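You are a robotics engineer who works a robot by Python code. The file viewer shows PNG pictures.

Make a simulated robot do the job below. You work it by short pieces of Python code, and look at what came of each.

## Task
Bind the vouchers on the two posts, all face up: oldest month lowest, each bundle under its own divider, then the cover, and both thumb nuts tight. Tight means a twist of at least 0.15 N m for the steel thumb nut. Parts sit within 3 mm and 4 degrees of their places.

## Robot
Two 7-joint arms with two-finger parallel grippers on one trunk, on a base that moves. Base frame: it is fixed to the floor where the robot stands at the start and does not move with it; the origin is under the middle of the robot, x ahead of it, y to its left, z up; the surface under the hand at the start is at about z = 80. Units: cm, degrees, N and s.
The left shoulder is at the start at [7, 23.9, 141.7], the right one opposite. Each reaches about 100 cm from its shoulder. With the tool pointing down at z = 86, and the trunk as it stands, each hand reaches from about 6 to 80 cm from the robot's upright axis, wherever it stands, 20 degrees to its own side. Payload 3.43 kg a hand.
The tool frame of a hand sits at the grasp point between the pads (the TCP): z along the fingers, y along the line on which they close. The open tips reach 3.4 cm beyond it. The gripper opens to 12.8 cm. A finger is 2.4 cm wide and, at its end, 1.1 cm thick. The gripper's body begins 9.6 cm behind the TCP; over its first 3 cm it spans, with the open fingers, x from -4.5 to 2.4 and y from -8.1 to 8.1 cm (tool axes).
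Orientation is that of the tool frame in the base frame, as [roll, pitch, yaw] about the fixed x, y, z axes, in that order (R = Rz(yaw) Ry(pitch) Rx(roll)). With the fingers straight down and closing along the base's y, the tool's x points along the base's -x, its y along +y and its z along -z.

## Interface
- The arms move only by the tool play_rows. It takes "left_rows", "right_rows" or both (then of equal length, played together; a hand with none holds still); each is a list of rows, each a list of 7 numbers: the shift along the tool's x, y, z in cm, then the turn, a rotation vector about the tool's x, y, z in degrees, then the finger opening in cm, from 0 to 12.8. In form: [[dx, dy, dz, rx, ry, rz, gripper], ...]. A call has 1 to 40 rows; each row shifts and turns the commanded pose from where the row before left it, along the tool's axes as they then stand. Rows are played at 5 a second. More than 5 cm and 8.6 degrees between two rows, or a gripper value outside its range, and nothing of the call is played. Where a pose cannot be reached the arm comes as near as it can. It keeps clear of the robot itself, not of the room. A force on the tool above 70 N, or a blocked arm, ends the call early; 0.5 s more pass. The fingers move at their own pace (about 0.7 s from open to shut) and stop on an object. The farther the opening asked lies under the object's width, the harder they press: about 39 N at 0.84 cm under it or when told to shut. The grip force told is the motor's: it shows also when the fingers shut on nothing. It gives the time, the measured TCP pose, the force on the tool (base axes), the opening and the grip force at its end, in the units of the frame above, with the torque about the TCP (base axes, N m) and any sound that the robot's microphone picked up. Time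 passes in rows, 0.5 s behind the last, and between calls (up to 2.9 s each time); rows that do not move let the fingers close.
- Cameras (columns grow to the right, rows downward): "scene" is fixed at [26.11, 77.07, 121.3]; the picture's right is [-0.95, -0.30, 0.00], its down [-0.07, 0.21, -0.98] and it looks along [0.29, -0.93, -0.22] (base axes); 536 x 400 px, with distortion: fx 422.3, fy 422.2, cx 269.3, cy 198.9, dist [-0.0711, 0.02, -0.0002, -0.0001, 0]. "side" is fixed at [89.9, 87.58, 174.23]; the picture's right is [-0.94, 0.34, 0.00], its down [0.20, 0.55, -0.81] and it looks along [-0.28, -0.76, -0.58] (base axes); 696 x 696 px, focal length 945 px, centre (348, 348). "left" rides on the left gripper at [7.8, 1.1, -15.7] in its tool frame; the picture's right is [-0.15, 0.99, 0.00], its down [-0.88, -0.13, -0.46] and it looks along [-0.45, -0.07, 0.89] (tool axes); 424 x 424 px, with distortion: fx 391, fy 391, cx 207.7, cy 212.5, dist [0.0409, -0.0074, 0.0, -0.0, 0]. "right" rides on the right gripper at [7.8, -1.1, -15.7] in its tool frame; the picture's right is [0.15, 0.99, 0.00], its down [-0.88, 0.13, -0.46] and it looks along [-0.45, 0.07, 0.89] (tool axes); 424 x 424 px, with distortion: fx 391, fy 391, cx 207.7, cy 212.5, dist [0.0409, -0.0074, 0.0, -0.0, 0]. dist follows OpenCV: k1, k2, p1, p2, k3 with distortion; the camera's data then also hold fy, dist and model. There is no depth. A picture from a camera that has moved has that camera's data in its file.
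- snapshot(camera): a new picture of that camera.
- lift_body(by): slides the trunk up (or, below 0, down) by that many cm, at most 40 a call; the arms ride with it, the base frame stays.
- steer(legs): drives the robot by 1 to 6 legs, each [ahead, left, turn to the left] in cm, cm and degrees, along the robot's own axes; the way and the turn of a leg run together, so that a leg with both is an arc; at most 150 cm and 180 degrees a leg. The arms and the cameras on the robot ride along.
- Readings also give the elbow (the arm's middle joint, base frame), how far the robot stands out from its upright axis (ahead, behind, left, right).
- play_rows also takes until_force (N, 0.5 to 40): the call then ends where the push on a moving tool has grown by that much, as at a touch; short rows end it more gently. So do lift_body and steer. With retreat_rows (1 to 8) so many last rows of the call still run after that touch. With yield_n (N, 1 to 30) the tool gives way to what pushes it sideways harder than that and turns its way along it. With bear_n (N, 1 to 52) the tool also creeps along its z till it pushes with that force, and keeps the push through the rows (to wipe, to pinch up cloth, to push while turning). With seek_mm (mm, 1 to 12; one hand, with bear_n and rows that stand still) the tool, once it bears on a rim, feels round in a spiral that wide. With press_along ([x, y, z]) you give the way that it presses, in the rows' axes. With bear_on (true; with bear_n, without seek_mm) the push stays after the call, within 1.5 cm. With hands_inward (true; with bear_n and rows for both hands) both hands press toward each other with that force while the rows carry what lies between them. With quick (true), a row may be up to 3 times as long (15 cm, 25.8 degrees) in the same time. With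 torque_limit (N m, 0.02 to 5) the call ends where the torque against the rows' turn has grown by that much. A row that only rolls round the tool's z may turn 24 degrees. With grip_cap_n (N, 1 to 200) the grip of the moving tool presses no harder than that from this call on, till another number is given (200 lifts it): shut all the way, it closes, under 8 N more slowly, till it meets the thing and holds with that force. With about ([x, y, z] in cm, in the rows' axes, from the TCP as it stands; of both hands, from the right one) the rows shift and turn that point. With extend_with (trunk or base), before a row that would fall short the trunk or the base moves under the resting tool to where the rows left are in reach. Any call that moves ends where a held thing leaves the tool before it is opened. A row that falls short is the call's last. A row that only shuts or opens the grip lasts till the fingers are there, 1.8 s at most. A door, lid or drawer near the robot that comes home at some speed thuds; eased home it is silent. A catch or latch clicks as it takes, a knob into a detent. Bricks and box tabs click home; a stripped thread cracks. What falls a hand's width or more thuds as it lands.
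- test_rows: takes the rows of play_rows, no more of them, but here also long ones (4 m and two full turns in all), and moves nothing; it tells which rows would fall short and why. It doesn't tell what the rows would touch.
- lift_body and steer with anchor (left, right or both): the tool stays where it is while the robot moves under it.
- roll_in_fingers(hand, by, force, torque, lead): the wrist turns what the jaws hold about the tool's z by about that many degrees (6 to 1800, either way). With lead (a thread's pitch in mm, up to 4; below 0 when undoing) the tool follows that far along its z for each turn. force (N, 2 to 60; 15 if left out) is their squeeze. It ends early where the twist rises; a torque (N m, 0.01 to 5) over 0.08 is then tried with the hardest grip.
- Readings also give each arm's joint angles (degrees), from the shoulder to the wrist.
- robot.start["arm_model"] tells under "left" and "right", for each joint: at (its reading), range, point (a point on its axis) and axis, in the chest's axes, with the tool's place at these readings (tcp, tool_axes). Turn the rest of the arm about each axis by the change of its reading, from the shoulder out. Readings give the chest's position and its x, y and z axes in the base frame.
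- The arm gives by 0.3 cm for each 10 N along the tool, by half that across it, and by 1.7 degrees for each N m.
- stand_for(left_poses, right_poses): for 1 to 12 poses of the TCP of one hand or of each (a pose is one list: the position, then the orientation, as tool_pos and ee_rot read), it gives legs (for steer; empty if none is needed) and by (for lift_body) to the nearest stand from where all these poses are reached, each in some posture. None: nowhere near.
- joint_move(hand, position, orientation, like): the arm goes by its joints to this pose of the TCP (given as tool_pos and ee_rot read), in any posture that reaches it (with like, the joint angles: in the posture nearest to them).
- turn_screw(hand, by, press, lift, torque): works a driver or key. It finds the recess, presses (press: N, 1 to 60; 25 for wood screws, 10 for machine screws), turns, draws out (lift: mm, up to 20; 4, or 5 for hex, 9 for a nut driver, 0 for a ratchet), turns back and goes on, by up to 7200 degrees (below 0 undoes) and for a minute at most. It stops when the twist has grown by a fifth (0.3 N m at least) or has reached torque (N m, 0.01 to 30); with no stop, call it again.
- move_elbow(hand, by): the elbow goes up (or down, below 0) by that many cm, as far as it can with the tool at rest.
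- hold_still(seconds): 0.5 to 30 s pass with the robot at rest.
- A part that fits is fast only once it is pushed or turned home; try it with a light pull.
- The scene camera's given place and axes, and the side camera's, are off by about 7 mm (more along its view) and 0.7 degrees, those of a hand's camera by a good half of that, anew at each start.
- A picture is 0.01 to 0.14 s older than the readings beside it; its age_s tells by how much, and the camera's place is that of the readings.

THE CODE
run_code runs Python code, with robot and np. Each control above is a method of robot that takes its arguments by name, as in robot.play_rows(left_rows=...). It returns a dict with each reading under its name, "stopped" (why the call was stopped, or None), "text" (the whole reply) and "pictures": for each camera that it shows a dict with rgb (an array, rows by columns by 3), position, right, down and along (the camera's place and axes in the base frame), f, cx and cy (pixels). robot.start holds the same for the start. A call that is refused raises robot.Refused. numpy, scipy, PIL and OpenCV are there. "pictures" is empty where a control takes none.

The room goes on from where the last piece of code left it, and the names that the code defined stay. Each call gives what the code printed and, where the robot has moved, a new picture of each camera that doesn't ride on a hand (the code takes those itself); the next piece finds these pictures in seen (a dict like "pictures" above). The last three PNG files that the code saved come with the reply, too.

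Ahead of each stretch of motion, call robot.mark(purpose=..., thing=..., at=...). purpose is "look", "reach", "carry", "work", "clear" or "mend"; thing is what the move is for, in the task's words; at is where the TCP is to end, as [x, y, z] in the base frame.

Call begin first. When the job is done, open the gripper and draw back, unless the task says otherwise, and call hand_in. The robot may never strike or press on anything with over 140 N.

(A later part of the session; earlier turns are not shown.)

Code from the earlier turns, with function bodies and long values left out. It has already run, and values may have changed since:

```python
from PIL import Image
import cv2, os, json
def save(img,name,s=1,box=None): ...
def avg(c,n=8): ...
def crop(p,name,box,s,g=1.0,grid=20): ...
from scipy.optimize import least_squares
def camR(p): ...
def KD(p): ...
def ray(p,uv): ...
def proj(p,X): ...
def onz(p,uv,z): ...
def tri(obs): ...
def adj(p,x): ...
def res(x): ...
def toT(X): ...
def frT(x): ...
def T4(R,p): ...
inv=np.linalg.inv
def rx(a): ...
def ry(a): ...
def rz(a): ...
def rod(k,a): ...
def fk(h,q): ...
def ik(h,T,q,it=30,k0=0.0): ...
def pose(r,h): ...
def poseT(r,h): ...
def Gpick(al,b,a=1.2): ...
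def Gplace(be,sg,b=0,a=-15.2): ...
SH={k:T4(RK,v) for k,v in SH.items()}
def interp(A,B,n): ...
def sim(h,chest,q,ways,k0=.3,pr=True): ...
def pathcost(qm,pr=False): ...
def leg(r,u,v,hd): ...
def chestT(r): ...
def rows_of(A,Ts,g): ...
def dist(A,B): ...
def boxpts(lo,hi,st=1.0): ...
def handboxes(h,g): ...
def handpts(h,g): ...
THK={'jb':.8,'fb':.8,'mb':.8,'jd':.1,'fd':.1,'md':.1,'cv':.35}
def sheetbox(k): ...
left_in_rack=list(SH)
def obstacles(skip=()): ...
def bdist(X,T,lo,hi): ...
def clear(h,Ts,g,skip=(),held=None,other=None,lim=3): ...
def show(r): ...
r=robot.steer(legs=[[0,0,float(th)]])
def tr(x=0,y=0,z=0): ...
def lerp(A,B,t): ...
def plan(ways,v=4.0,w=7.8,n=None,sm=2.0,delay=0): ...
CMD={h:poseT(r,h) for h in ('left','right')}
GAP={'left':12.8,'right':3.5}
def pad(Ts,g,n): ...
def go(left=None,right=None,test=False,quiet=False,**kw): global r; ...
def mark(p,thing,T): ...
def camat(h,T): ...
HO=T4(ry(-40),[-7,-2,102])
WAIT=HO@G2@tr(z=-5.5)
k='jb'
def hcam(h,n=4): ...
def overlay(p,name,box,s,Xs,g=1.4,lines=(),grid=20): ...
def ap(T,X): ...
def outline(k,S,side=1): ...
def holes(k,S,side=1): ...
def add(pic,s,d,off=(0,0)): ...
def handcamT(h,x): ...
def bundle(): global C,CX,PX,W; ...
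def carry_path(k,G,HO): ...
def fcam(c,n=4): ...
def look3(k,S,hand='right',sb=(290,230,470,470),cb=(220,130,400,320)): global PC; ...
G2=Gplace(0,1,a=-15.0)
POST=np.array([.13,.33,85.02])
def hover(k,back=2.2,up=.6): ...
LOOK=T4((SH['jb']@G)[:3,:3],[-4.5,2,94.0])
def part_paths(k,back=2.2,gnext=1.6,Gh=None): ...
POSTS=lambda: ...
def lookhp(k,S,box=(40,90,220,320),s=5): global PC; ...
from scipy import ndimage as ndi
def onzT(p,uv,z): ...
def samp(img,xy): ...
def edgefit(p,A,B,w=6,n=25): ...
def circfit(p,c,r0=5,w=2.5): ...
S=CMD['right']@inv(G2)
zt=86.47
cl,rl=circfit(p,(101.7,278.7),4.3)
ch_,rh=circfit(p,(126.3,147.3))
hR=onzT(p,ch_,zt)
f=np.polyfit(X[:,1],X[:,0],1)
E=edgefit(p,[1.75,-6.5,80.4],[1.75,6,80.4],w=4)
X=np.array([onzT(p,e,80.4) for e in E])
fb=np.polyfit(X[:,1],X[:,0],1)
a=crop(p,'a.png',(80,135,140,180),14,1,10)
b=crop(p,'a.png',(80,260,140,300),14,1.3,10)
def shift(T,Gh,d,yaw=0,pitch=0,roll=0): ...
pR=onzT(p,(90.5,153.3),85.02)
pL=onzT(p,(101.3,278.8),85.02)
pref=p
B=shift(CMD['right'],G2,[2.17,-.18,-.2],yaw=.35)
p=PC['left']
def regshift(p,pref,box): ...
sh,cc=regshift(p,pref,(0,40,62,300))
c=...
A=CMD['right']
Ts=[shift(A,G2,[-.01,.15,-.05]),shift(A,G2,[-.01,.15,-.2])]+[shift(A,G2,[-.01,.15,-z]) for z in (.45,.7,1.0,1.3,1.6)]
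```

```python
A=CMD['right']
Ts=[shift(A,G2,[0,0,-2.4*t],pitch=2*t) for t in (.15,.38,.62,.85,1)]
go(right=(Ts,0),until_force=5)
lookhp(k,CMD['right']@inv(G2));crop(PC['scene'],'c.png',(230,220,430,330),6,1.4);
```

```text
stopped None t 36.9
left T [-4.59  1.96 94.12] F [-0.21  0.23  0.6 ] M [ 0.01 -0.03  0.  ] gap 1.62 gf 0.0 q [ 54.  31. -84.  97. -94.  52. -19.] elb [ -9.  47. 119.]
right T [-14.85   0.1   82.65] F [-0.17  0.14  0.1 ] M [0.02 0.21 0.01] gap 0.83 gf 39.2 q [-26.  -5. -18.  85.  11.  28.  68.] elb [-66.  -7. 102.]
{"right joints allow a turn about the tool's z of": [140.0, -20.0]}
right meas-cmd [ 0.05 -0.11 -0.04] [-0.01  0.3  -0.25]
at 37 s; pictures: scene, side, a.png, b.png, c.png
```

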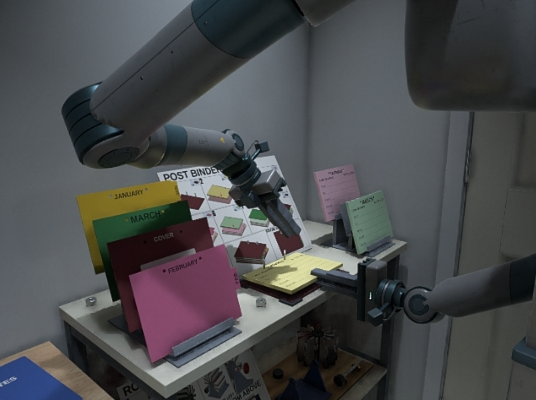

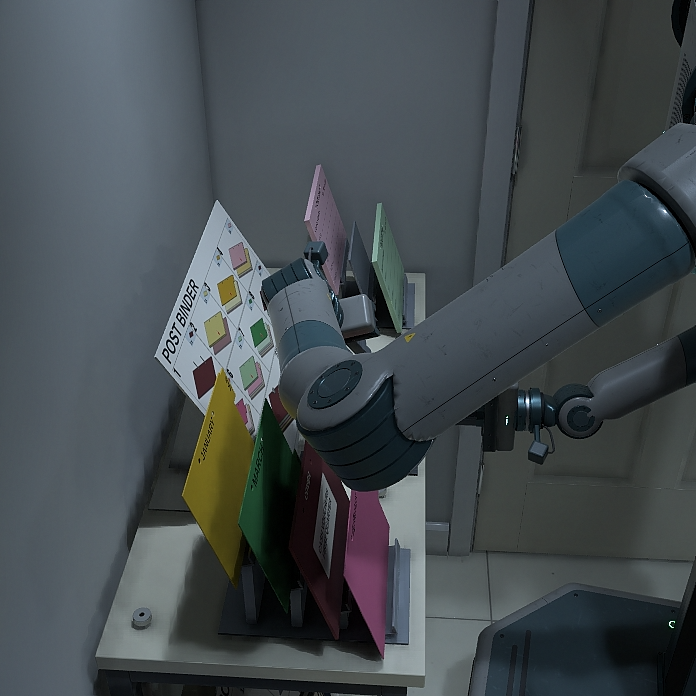

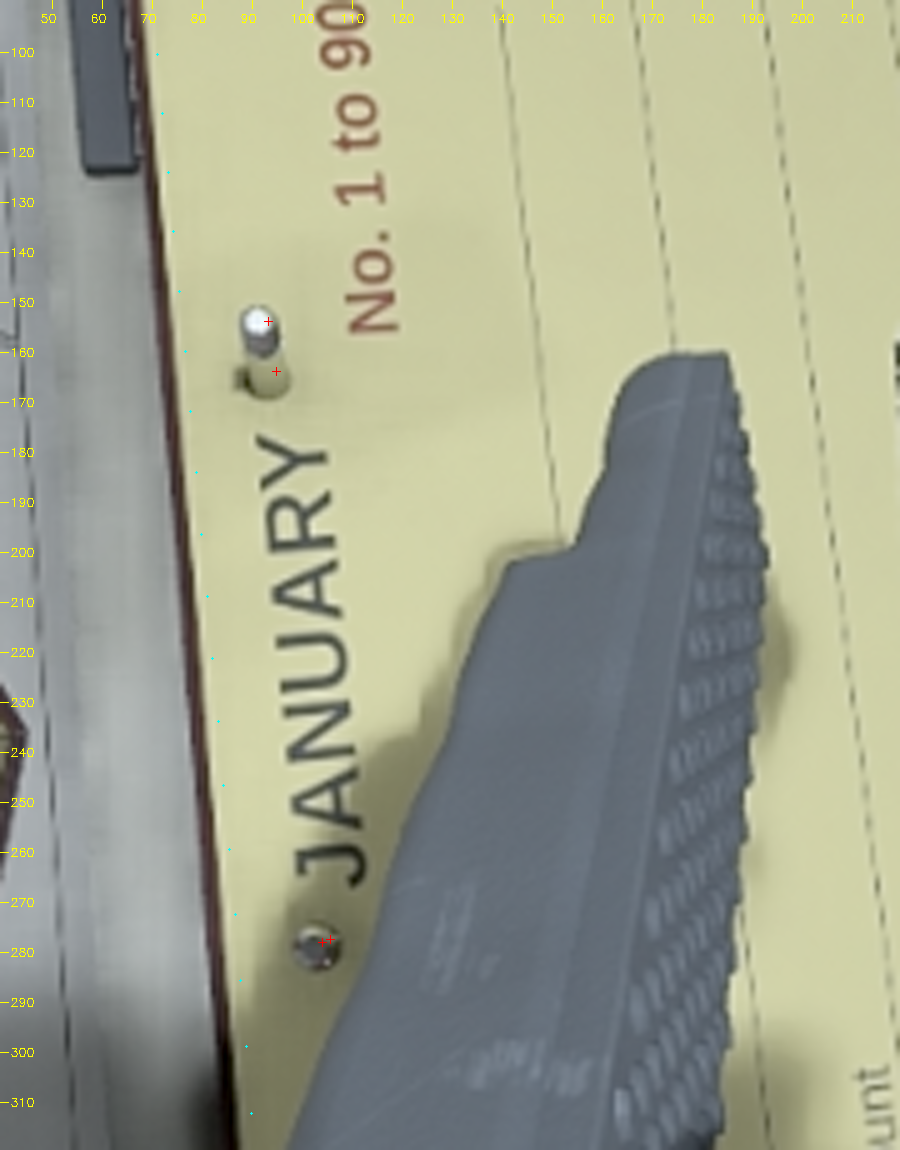

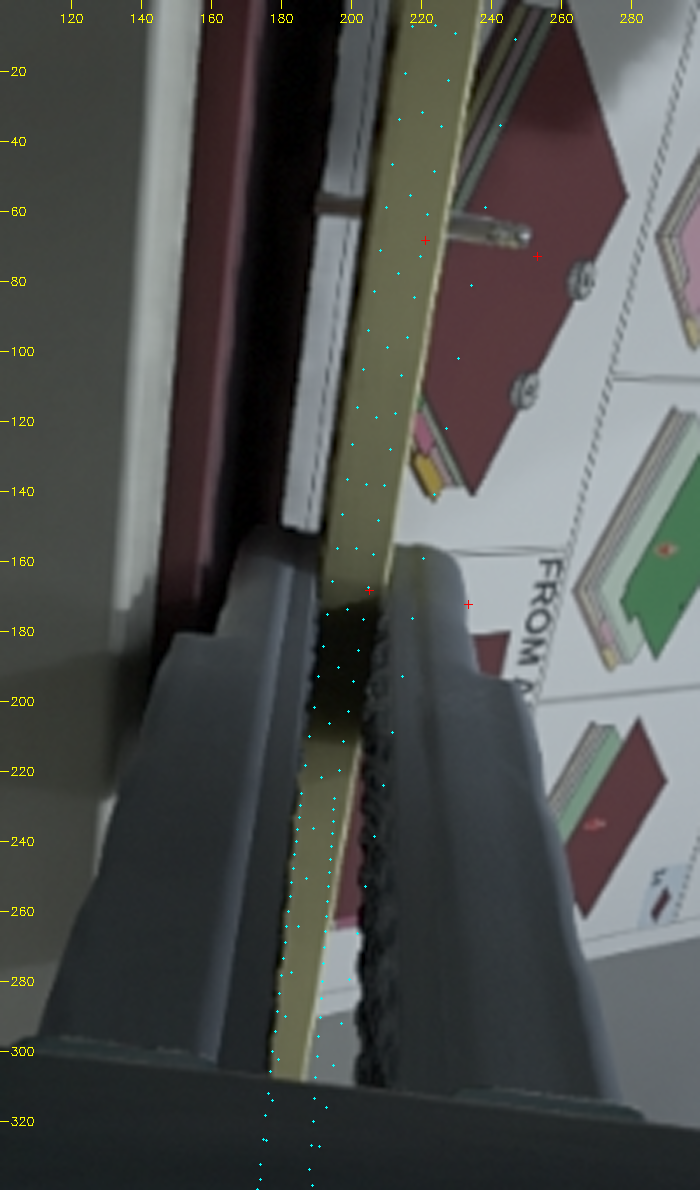

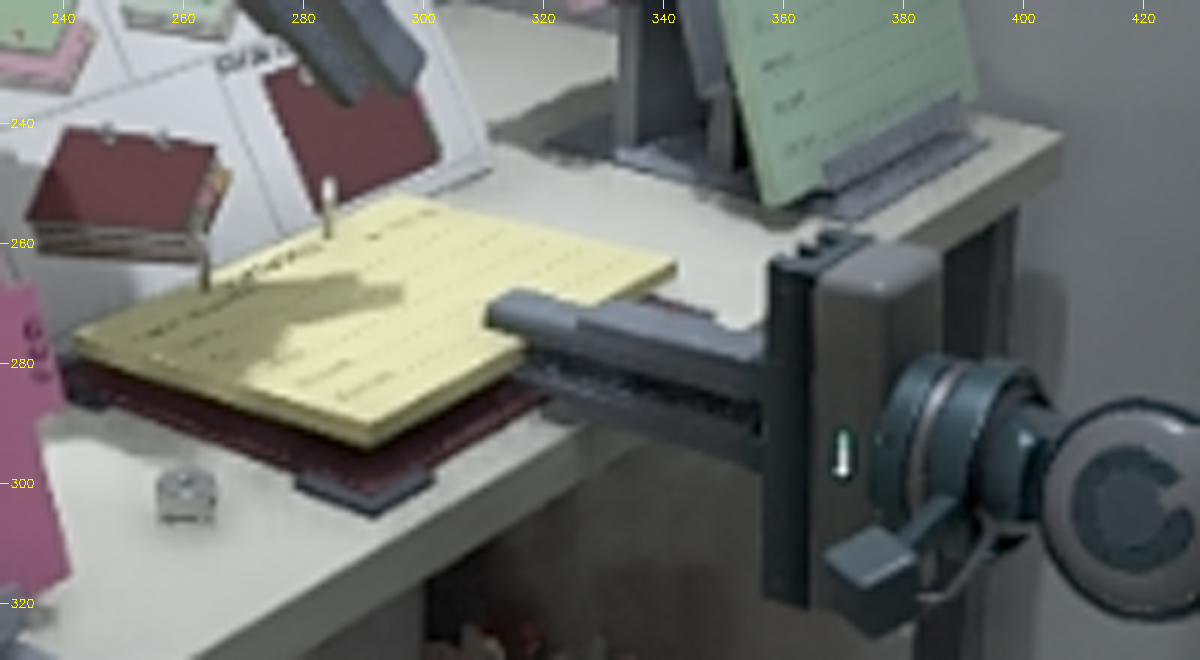

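```python
A=CMD['right'];B=tr(-3.6)@A
mark('clear','January bundle',B)
go(right=([A]+plan([A,B],v=.9,sm=1),1.6))
print(r['text'][-300:])
STACK=80.48
FIN=lambda k:T4(np.eye(3),[POST[0],POST[1],STACK+THK[k]/2])
lookhp(k,FIN(k));crop(PC['scene'],'c.png',(230,220,430,330),6,1.4);
```

```text
stopped None t 39.0
left T [-4.6   1.96 94.12] F [0.61 0.6  0.3 ] M [ 0.02 -0.    0.01] gap 1.62 gf 0.1 q [ 54.  31. -84.  97. -94.  52. -19.] elb [ -9.  47. 119.]
right T [-18.27   0.05  82.8 ] F [ 0.38 -0.6   0.4 ] M [0.04 0.01 0.03] gap 1.65 gf 0.0 q [-30.  -4. -19.  87.  11.  30.  68.] elb [-69.  -7. 104.]
{"right joints allow a turn about the tool's z of": [140.0, 0.0]}
right meas-cmd [ 0.23 -0.15  0.11] [ 0.19  0.1  -0.35]
 allow a turn about the tool's z of: [140.0, 0.0]
trunk travel left (down, up): [-89.7, 4.3]
robot x, y, heading: [9.81, 12.93, -33.7]
stands out: [60.0, 29.9, 50.4, 30.2]
chest position: [10.13, 12.7, 141.57]
chest axes: [[0.8321, -0.5546, -0.002], [0.5546, 0.8321, -0.0007], [0.0021, -0.0005, 1.0]]
at 39 s; pictures: scene, side, a.png, b.png, c.png
```

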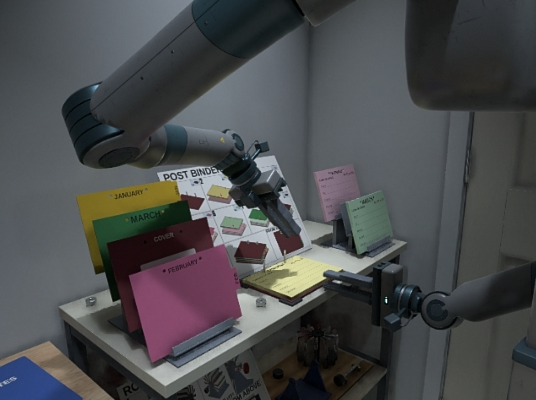

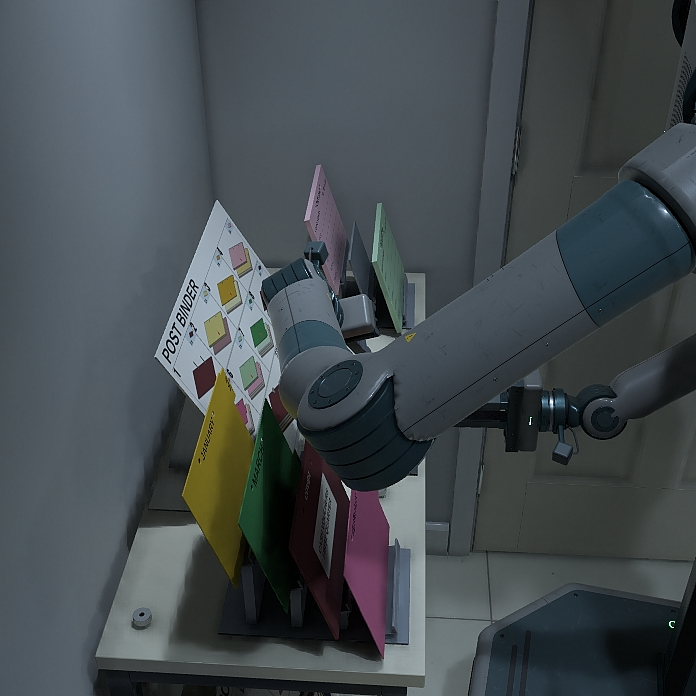

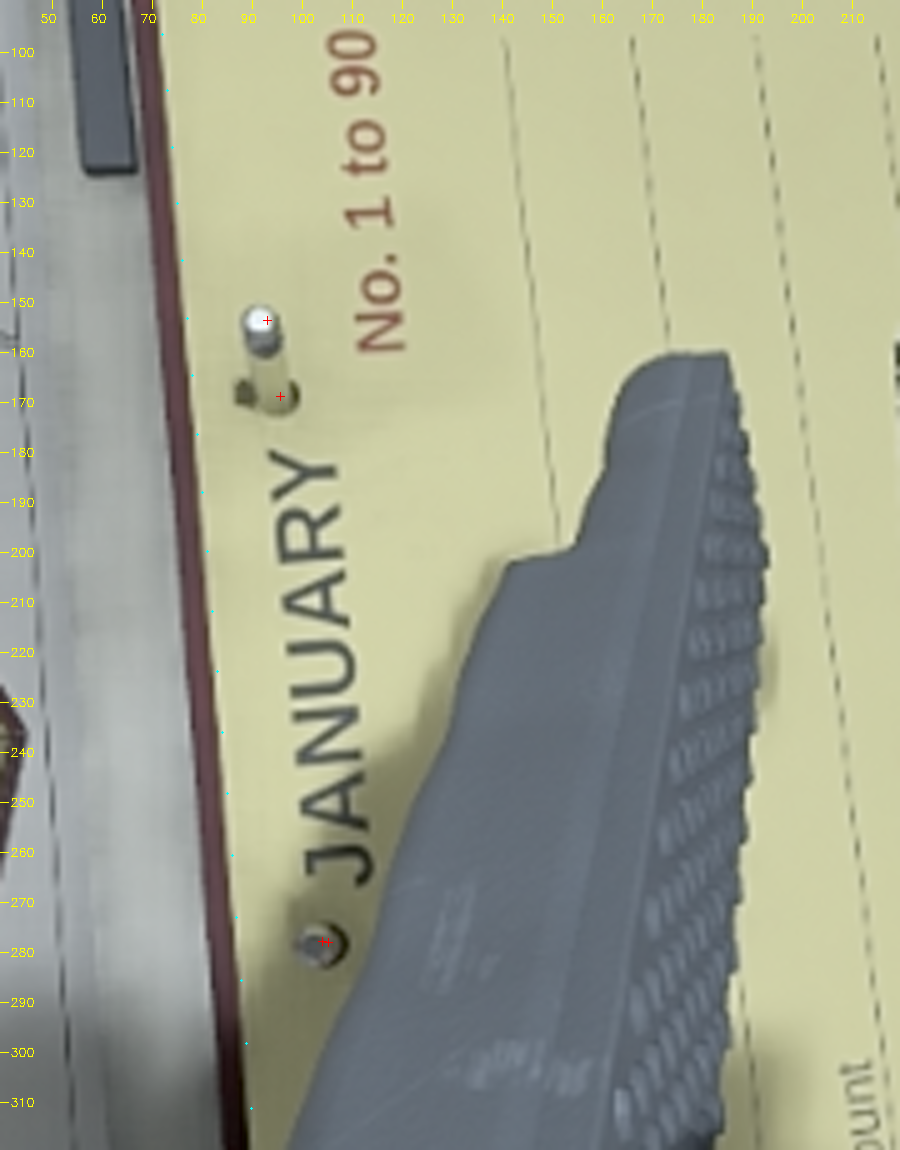

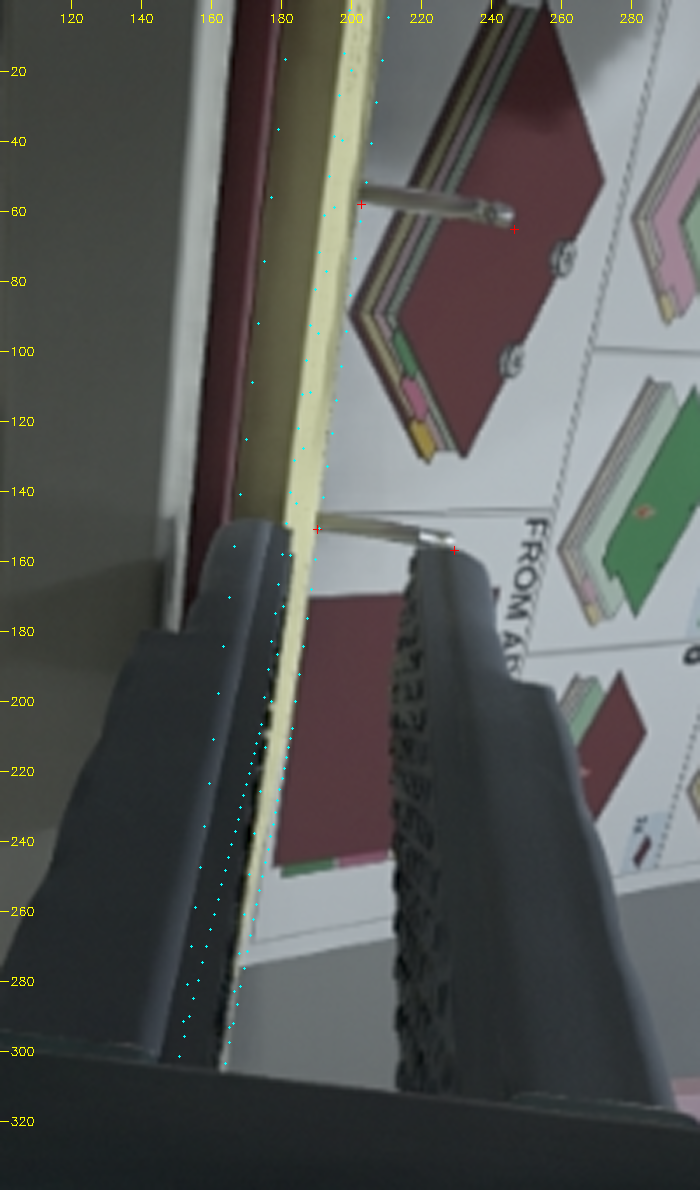

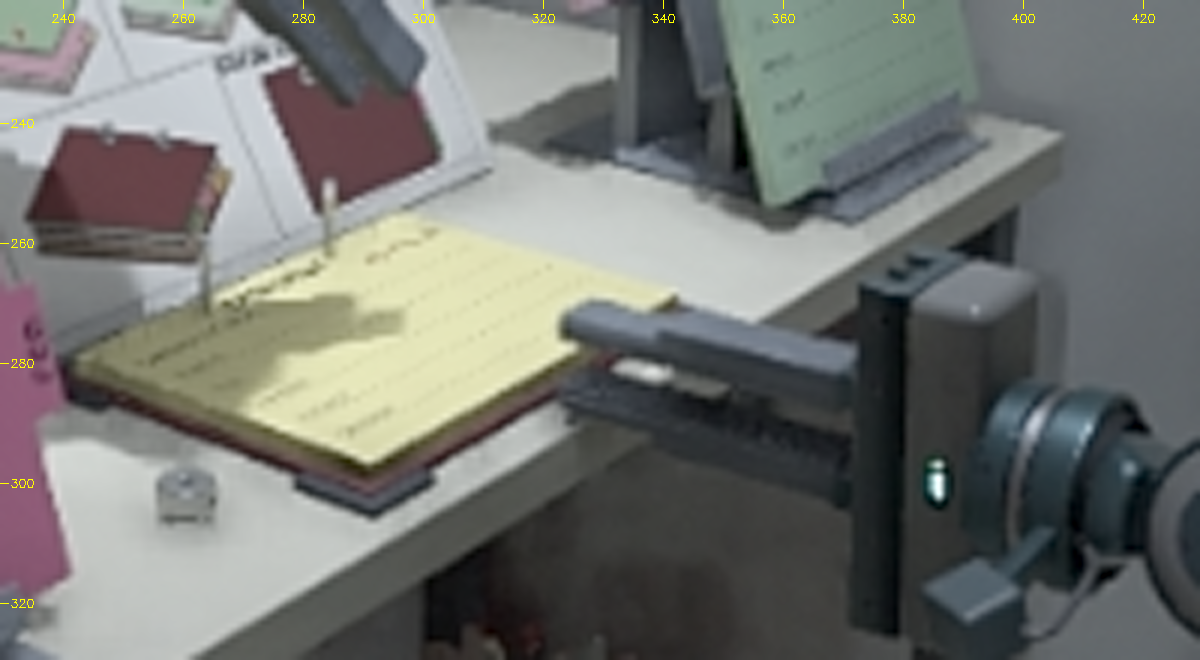

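```python
STACK+=.9
def pick_path(k,G,via):
    S=SH[k];ways=[CMD['left']]+[T4(lerp(CMD['left'],S@G,t)[:3,:3],x) for t,x in via]+[S@tr(7.5)@G,S@tr(3)@G,S@G]
    return plan(ways,v=[4]*(len(via)+1)+[2.6,1.8])
def wait_path():return plan([CMD['right'],WAIT],v=2.5,w=5)
k='jd';G=Gpick(42,-3)
WAIT=HO@tr(.3,0,0)@G2@tr(z=-5.0)
pl=pick_path(k,G,[(.6,[1,13,108.5])]);pr_=wait_path()
clear('left',pl,2.0,lim=4);clear('right',pr_,3,lim=3)
go(left=(pl,2.0),right=(pr_,3),test=True)
def carry_path(k,G,HO,lift=11):
    s=1 if k[1]=='b' else -1;S=SH[k]
    return plan([S@G,S@tr(4.2)@G,S@tr(lift,s*9,.4)@G,S@tr(lift-1,s*22.5,.8)@G,HO@G],v=[2,3.6,4,3.6])
left_in_rack.remove(k);clear('left',carry_path(k,G,HO,6)[3:],.1,held=(k,G),other=([WAIT],3),lim=3.5);left_in_rack.append(k)
```

```text
left clearance {('body', 'jd'): (2.1, 4), ('fin', 'jd'): (0.9, 15), ('tip', 'jd'): (0.9, 13), ('body', 'wallB'): (1.1, 11), ('tip', 'backjd'): (1.6, 15), ('tip', 'md'): (2.8, 15), ('fin', 'backjd'): (3.8, 15)}
right clearance {('tip', 'table'): (0.5, 0), ('fin', 'table'): (2.6, 0)}
16 rows: every row is in reach
left clearance {('body', 'wallB'): (1.3, 1), ('sheet', 'backjd'): (0.1, 0), ('sheet', 'lipjd'): (2.4, 0), ('sheet', 'backmd'): (2.9, 4), ('sheet', 'md'): (1.7, 6), ('body', 'card'): (3.5, 7), ('sheet', 'otip0'): (3.1, 13), ('sheet', 'otip1'): (3.1, 13)}
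at 39 s; pictures: scene, side
```

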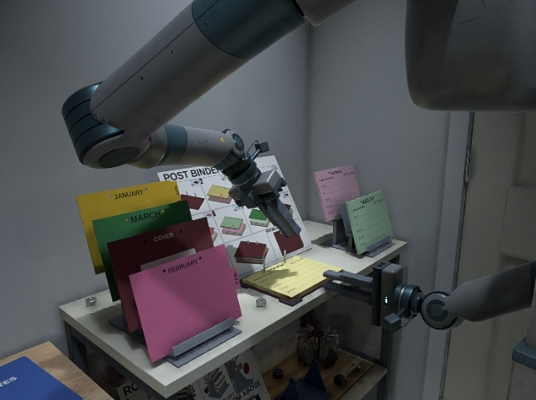

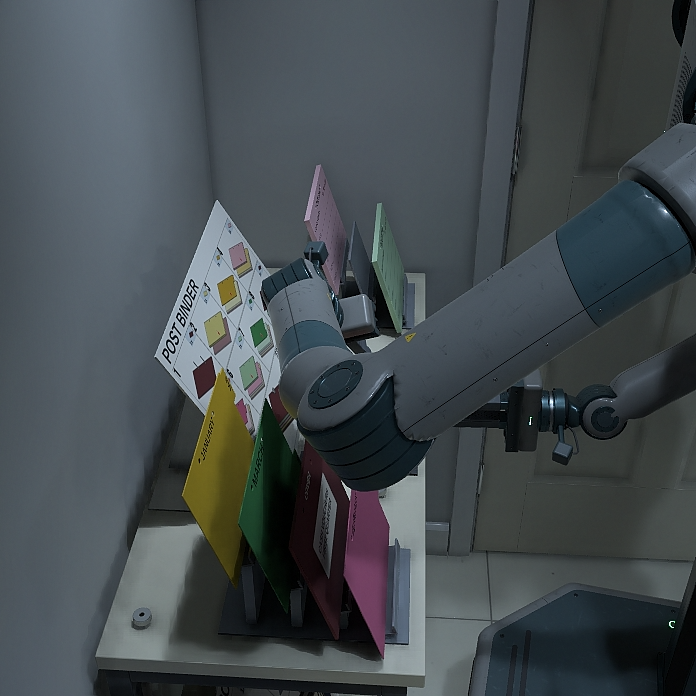

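```python
def pick_path(k,G,via,up=6):
    S=SH[k];ways=[CMD['left']]+[T4(lerp(CMD['left'],S@G,t)[:3,:3],x) for t,x in via]+[S@tr(up)@G,S@tr(2.5)@G,S@G]
    return plan(ways,v=[4]*(len(via)+1)+[1.6,1.8])
pl=pick_path(k,G,[(.5,[-1,9,108.5])])
pr_=plan([CMD['right'],tr(-1.5,0,2)@CMD['right'],WAIT],v=2.5,w=5)
clear('left',pl,2.2,lim=4);clear('right',pr_,3,lim=3)
mark('reach','January divider',pl[-1])
go(left=(pl,2.2),right=(pr_,np.minimum(3,np.linspace(1.6,5,len(pr_)))))
p=hcam('left');overlay(p,'a.png',(60,0,320,340),3.5,[],lines=[outline(j,SH[j],1) for j in left_in_rack]);
```

```text
left clearance {('tip', 'jd'): (1.1, 16), ('fin', 'jd'): (1.1, 16), ('body', 'wallB'): (1.3, 12), ('tip', 'backjd'): (1.6, 16), ('tip', 'md'): (2.7, 16), ('body', 'jd'): (3.1, 16), ('fin', 'backjd'): (3.8, 16)}
right clearance {('tip', 'table'): (0.7, 0)}
stopped None t 42.8
left T [  9.93  30.79 106.36] F [ 0.01 -0.76 -0.6 ] M [ 0.02 -0.   -0.01] gap 2.16 gf 0.0 q [ 55.  56. -66.  81. -57.  72. -63.] elb [-15.  63. 127.]
right T [-22.16  -2.16  89.26] F [0.01 0.22 0.8 ] M [ 0.01  0.01 -0.01] gap 2.82 gf 0.1 q [-18.  -0. -24.  61.   5.  86.  76.] elb [-61. -10. 100.]
{"left joints allow a turn about the tool's z of": [110.0, -270.0], "right joints allow a turn about the tool's z of": [120.0, -60.0]}
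left meas-cmd [-0.21 -0.09  0.3 ] [0.02 0.16 0.02]
right meas-cmd [-0.07 -0.16 -0.08] [-0.4  0.2  0.3]
at 43 s; pictures: scene, side, a.png
```

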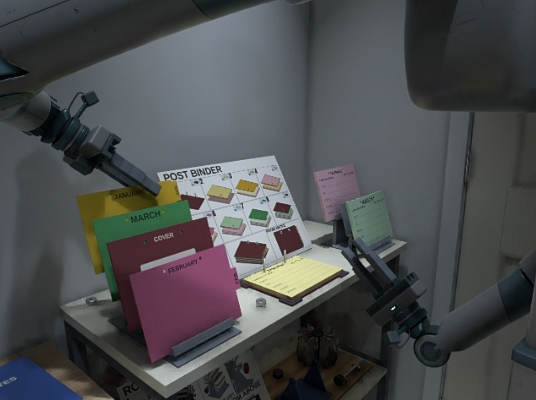

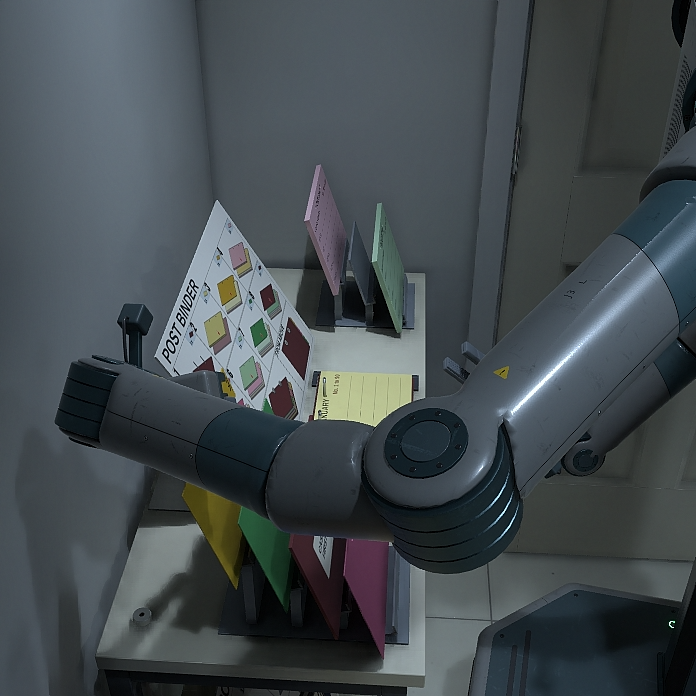

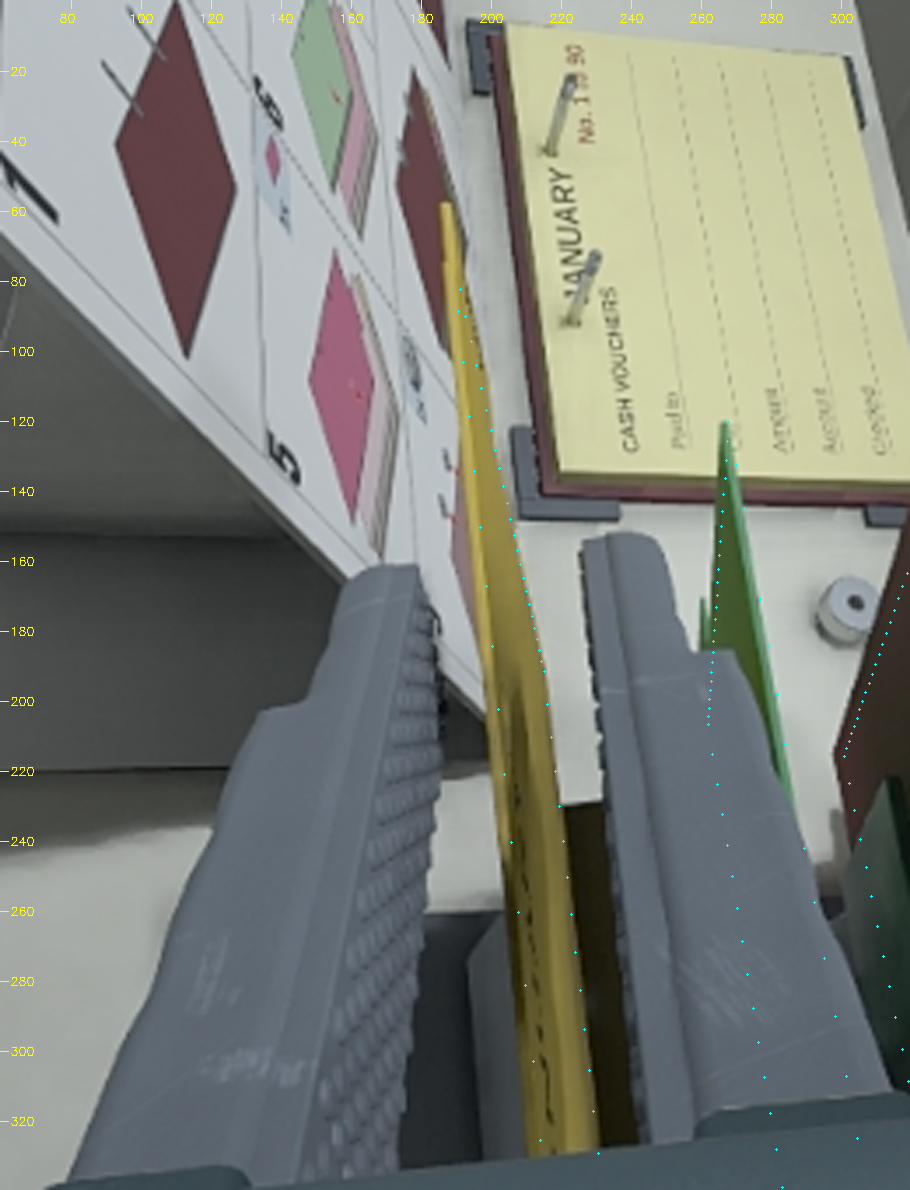

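```python
def carry_path(k,G,HO,lift=11):
    s=1 if k[1]=='b' else -1;S=SH[k]
    return plan([CMD['left'],S@tr(4.2)@G,S@tr(lift,s*9,.4)@G,S@tr(lift-.5,s*24,.6)@G,HO@G],v=[2,3.6,4,3.6])
go(left=([CMD['left']],0))
if r['left_gripper_force']>5:
    left_in_rack.remove(k);pl=carry_path(k,G,HO,5.5);clear('left',pl[3:],.1,held=(k,G),other=([WAIT],3),lim=3)
    mark('carry','January divider',pl[-1]);go(left=(pl,0));look3(k,HO)
```

```text
stopped None t 43.4
left T [  9.98  30.88 106.31] F [0.35 0.7  0.2 ] M [-0.02 -0.06  0.  ] gap 0.1 gf 39.4 q [ 55.  56. -66.  81. -57.  72. -63.] elb [-15.  63. 127.]
right T [-22.15  -2.16  89.26] F [-0.21  0.23 -0.5 ] M [0.03 0.01 0.  ] gap 2.82 gf 0.1 q [-18.  -0. -24.  61.   5.  86.  76.] elb [-61. -10. 100.]
{'left_mean force': [0.14, 0.16, 0.07], 'right_mean force': [0.16, 0.0, -0.06], "left joints allow a turn about the tool's z of": [110.0, -270.0]}
left meas-cmd [-0.16  0.    0.25] [0.02 0.16 0.02]
left clearance {('body', 'wallB'): (1.4, 1), ('sheet', 'backjd'): (0.1, 0), ('sheet', 'lipjd'): (2.3, 0), ('sheet', 'md'): (2.8, 6)}
stopped None t 47.5
left T [ -6.15  -5.   102.99] F [-0.14  0.81 -0.7 ] M [ 0.02 -0.06  0.  ] gap 0.09 gf 39.1 q [ 53.  25. -77.  87. -60.  56. -21.] elb [ -8.  43. 118.]
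right T [-22.17  -2.21  89.25] F [ 0.42  1.28 -0.4 ] M [-0.05 -0.   -0.01] gap 2.82 gf 0.0 q [-18.  -0. -24.  61.   5.  86.  76.] elb [-61. -10. 100.]
{"left joints allow a turn about the tool's z of": [160.0, -260.0]}
left meas-cmd [-0.07 -0.    0.22] [ 0.08 -0.04 -0.15]
at 47 s; pictures: scene, side, a.png, b.png, c.png
```

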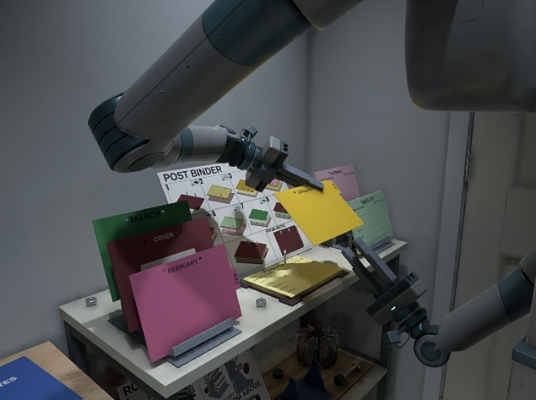

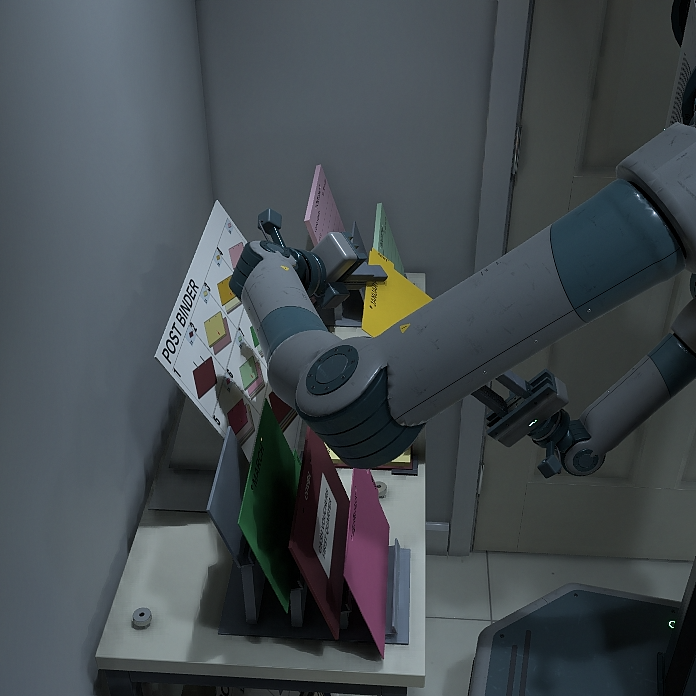

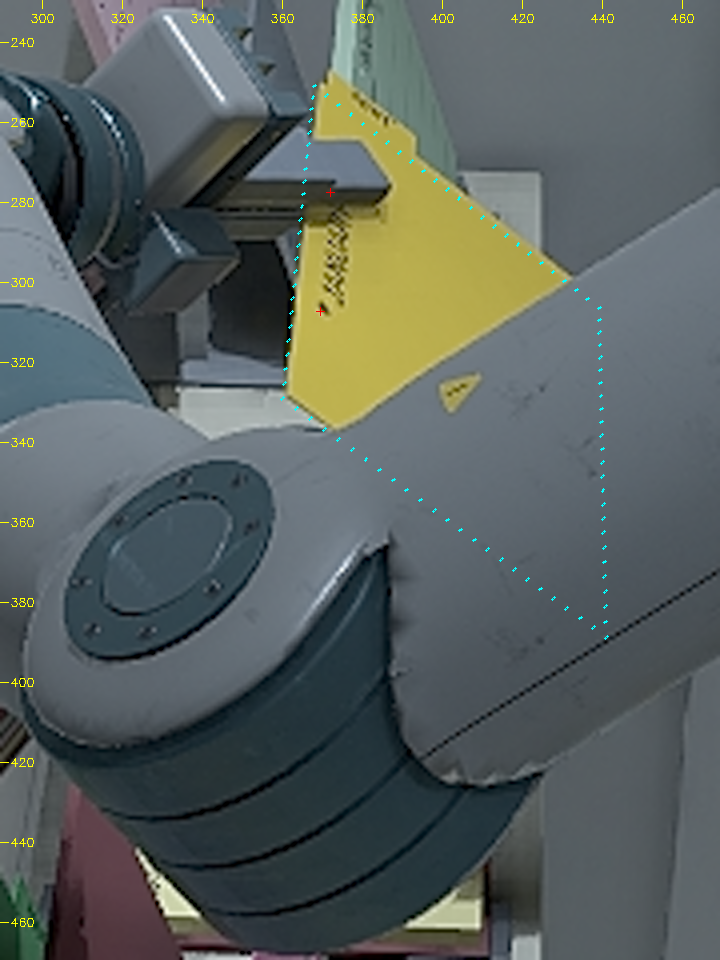

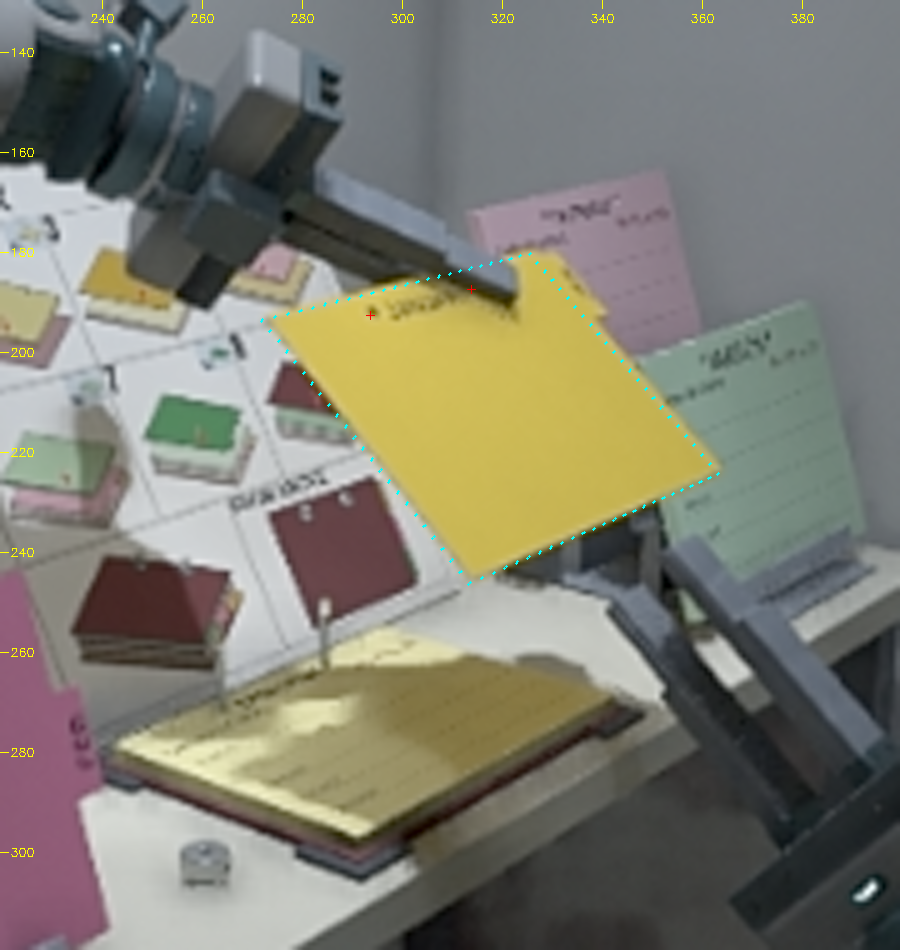

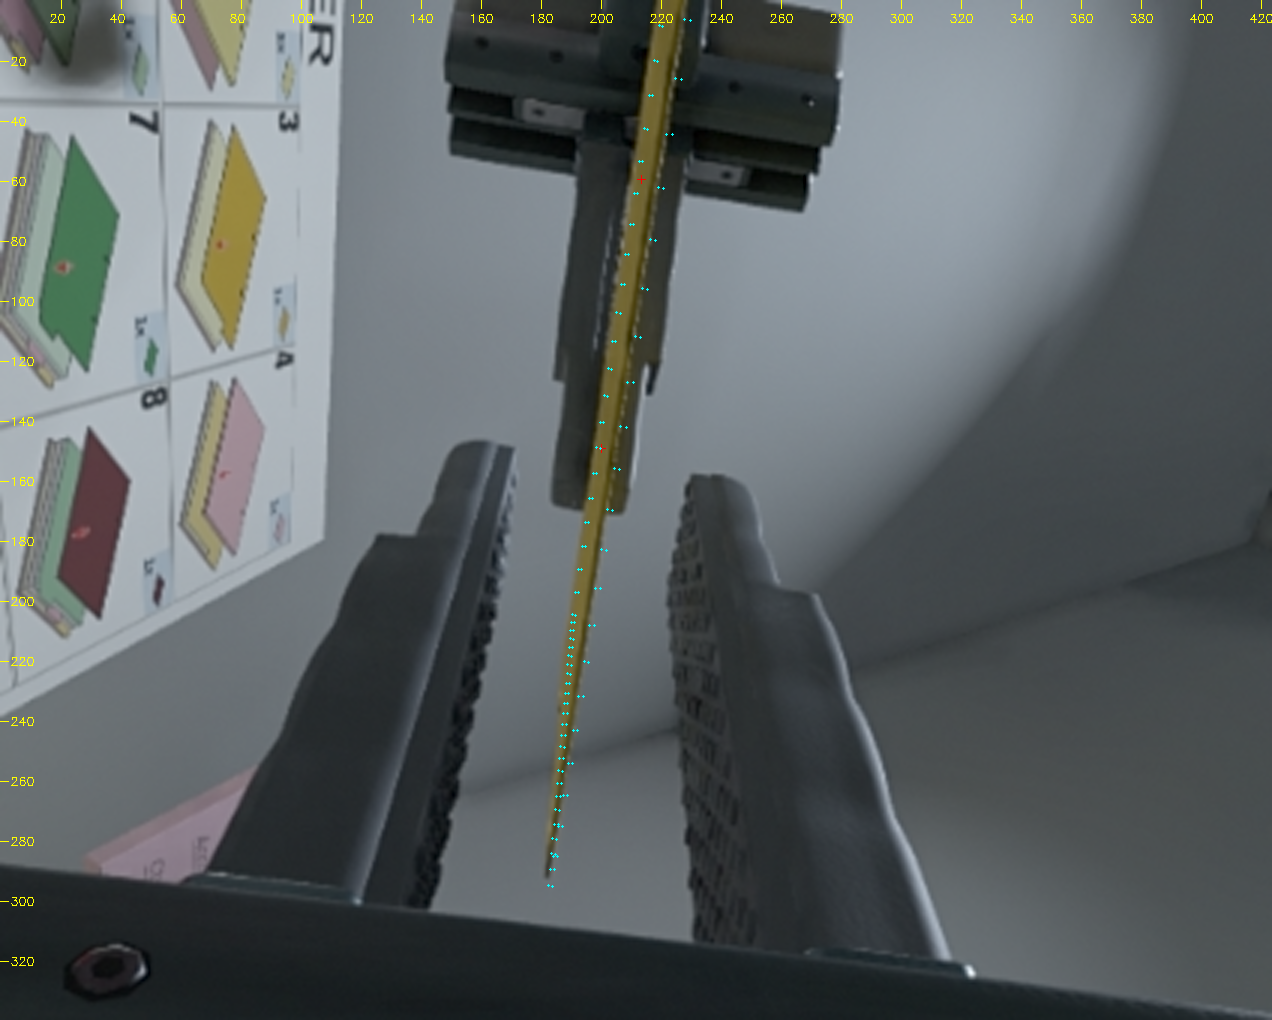

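```python
NAME=dict(jb='January bundle',jd='January divider',fb='February bundle',fd='February divider',mb='March bundle',md='March divider',cv='cover')
LOOK=T4(LOOK[:3,:3],[-6.2,2,94.0])
def take(k,da=.1,dn=0):
    HS=HO@tr(da,0,dn);mark('reach',NAME[k],HS@G2)
    pr_=plan([CMD['right'],HS@G2],v=2.2)
    go(right=(pr_+[pr_[-1]],list(np.linspace(GAP['right'],THK[k]+1.5,len(pr_)))+[0]))
    return r['right_gripper_force']>20 and abs(r['right_finger_gap']-r['left_finger_gap'])<.15
def level(k,gnext,back=2.0):
    pl,gl,pr_=part_paths(k,back,gnext)
    clear('left',pl,gl,lim=3);clear('right',pr_[1:],THK[k],held=(k,G2),other=(pl[1:],3.0),lim=2)
    mark('carry',NAME[k],pr_[-1]);go(left=(pl,gl),right=(pr_,0));lookhp(k,CMD['right']@inv(G2),box=(20,90,200,320))
if take(k): level(k,2.2)
```

```text
stopped None t 49.3
left T [ -6.12  -5.   102.94] F [ 0.66 -1.24 -1.1 ] M [ 0.01 -0.19  0.01] gap 0.1 gf 39.1 q [ 53.  25. -77.  88. -60.  56. -21.] elb [ -8.  43. 118.]
right T [-18.46  -2.18  92.3 ] F [-1.74  0.22  1.3 ] M [-0.11 -0.14 -0.03] gap 0.04 gf 36.5 q [-17.  -0. -24.  68.   5.  79.  75.] elb [-60. -10. 100.]
{"right joints allow a turn about the tool's z of": [120.0, -50.0]}
right meas-cmd [-0.05 -0.18 -0.12] [-0.1 -0.3  0.1]
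left clearance {}
right clearance {('sheet', 'otip0'): (1.4, 0), ('sheet', 'otip1'): (1.4, 0), ('sheet', 'ofin0'): (1.5, 0), ('sheet', 'ofin1'): (1.5, 0), ('sheet', 'posts'): (1.0, 13)}
stopped None t 53.3
left T [-6.39  1.99 94.02] F [-0.31  0.95 -0.6 ] M [ 0.03 -0.03  0.02] gap 2.22 gf 0.1 q [ 57.  32. -90. 100. -94.  47. -16.] elb [ -8.  48. 121.]
right T [-16.79   0.04  85.9 ] F [-0.21 -0.75  1.1 ] M [-0.01  0.04  0.01] gap 0.04 gf 37.0 q [-30.  -4. -19.  92.   9.  28.  68.] elb [-69.  -6. 103.]
{"left joints allow a turn about the tool's z of": [150.0, -190.0], "right joints allow a turn about the tool's z of": [140.0, 0.0]}
left meas-cmd [-0.19 -0.01  0.02] [-0.3   0.25  0.09]
right meas-cmd [ 0.08 -0.29 -0.07] [ 0.   0.2 -0.1]
at 53 s; pictures: scene, side, a.png, b.png
```

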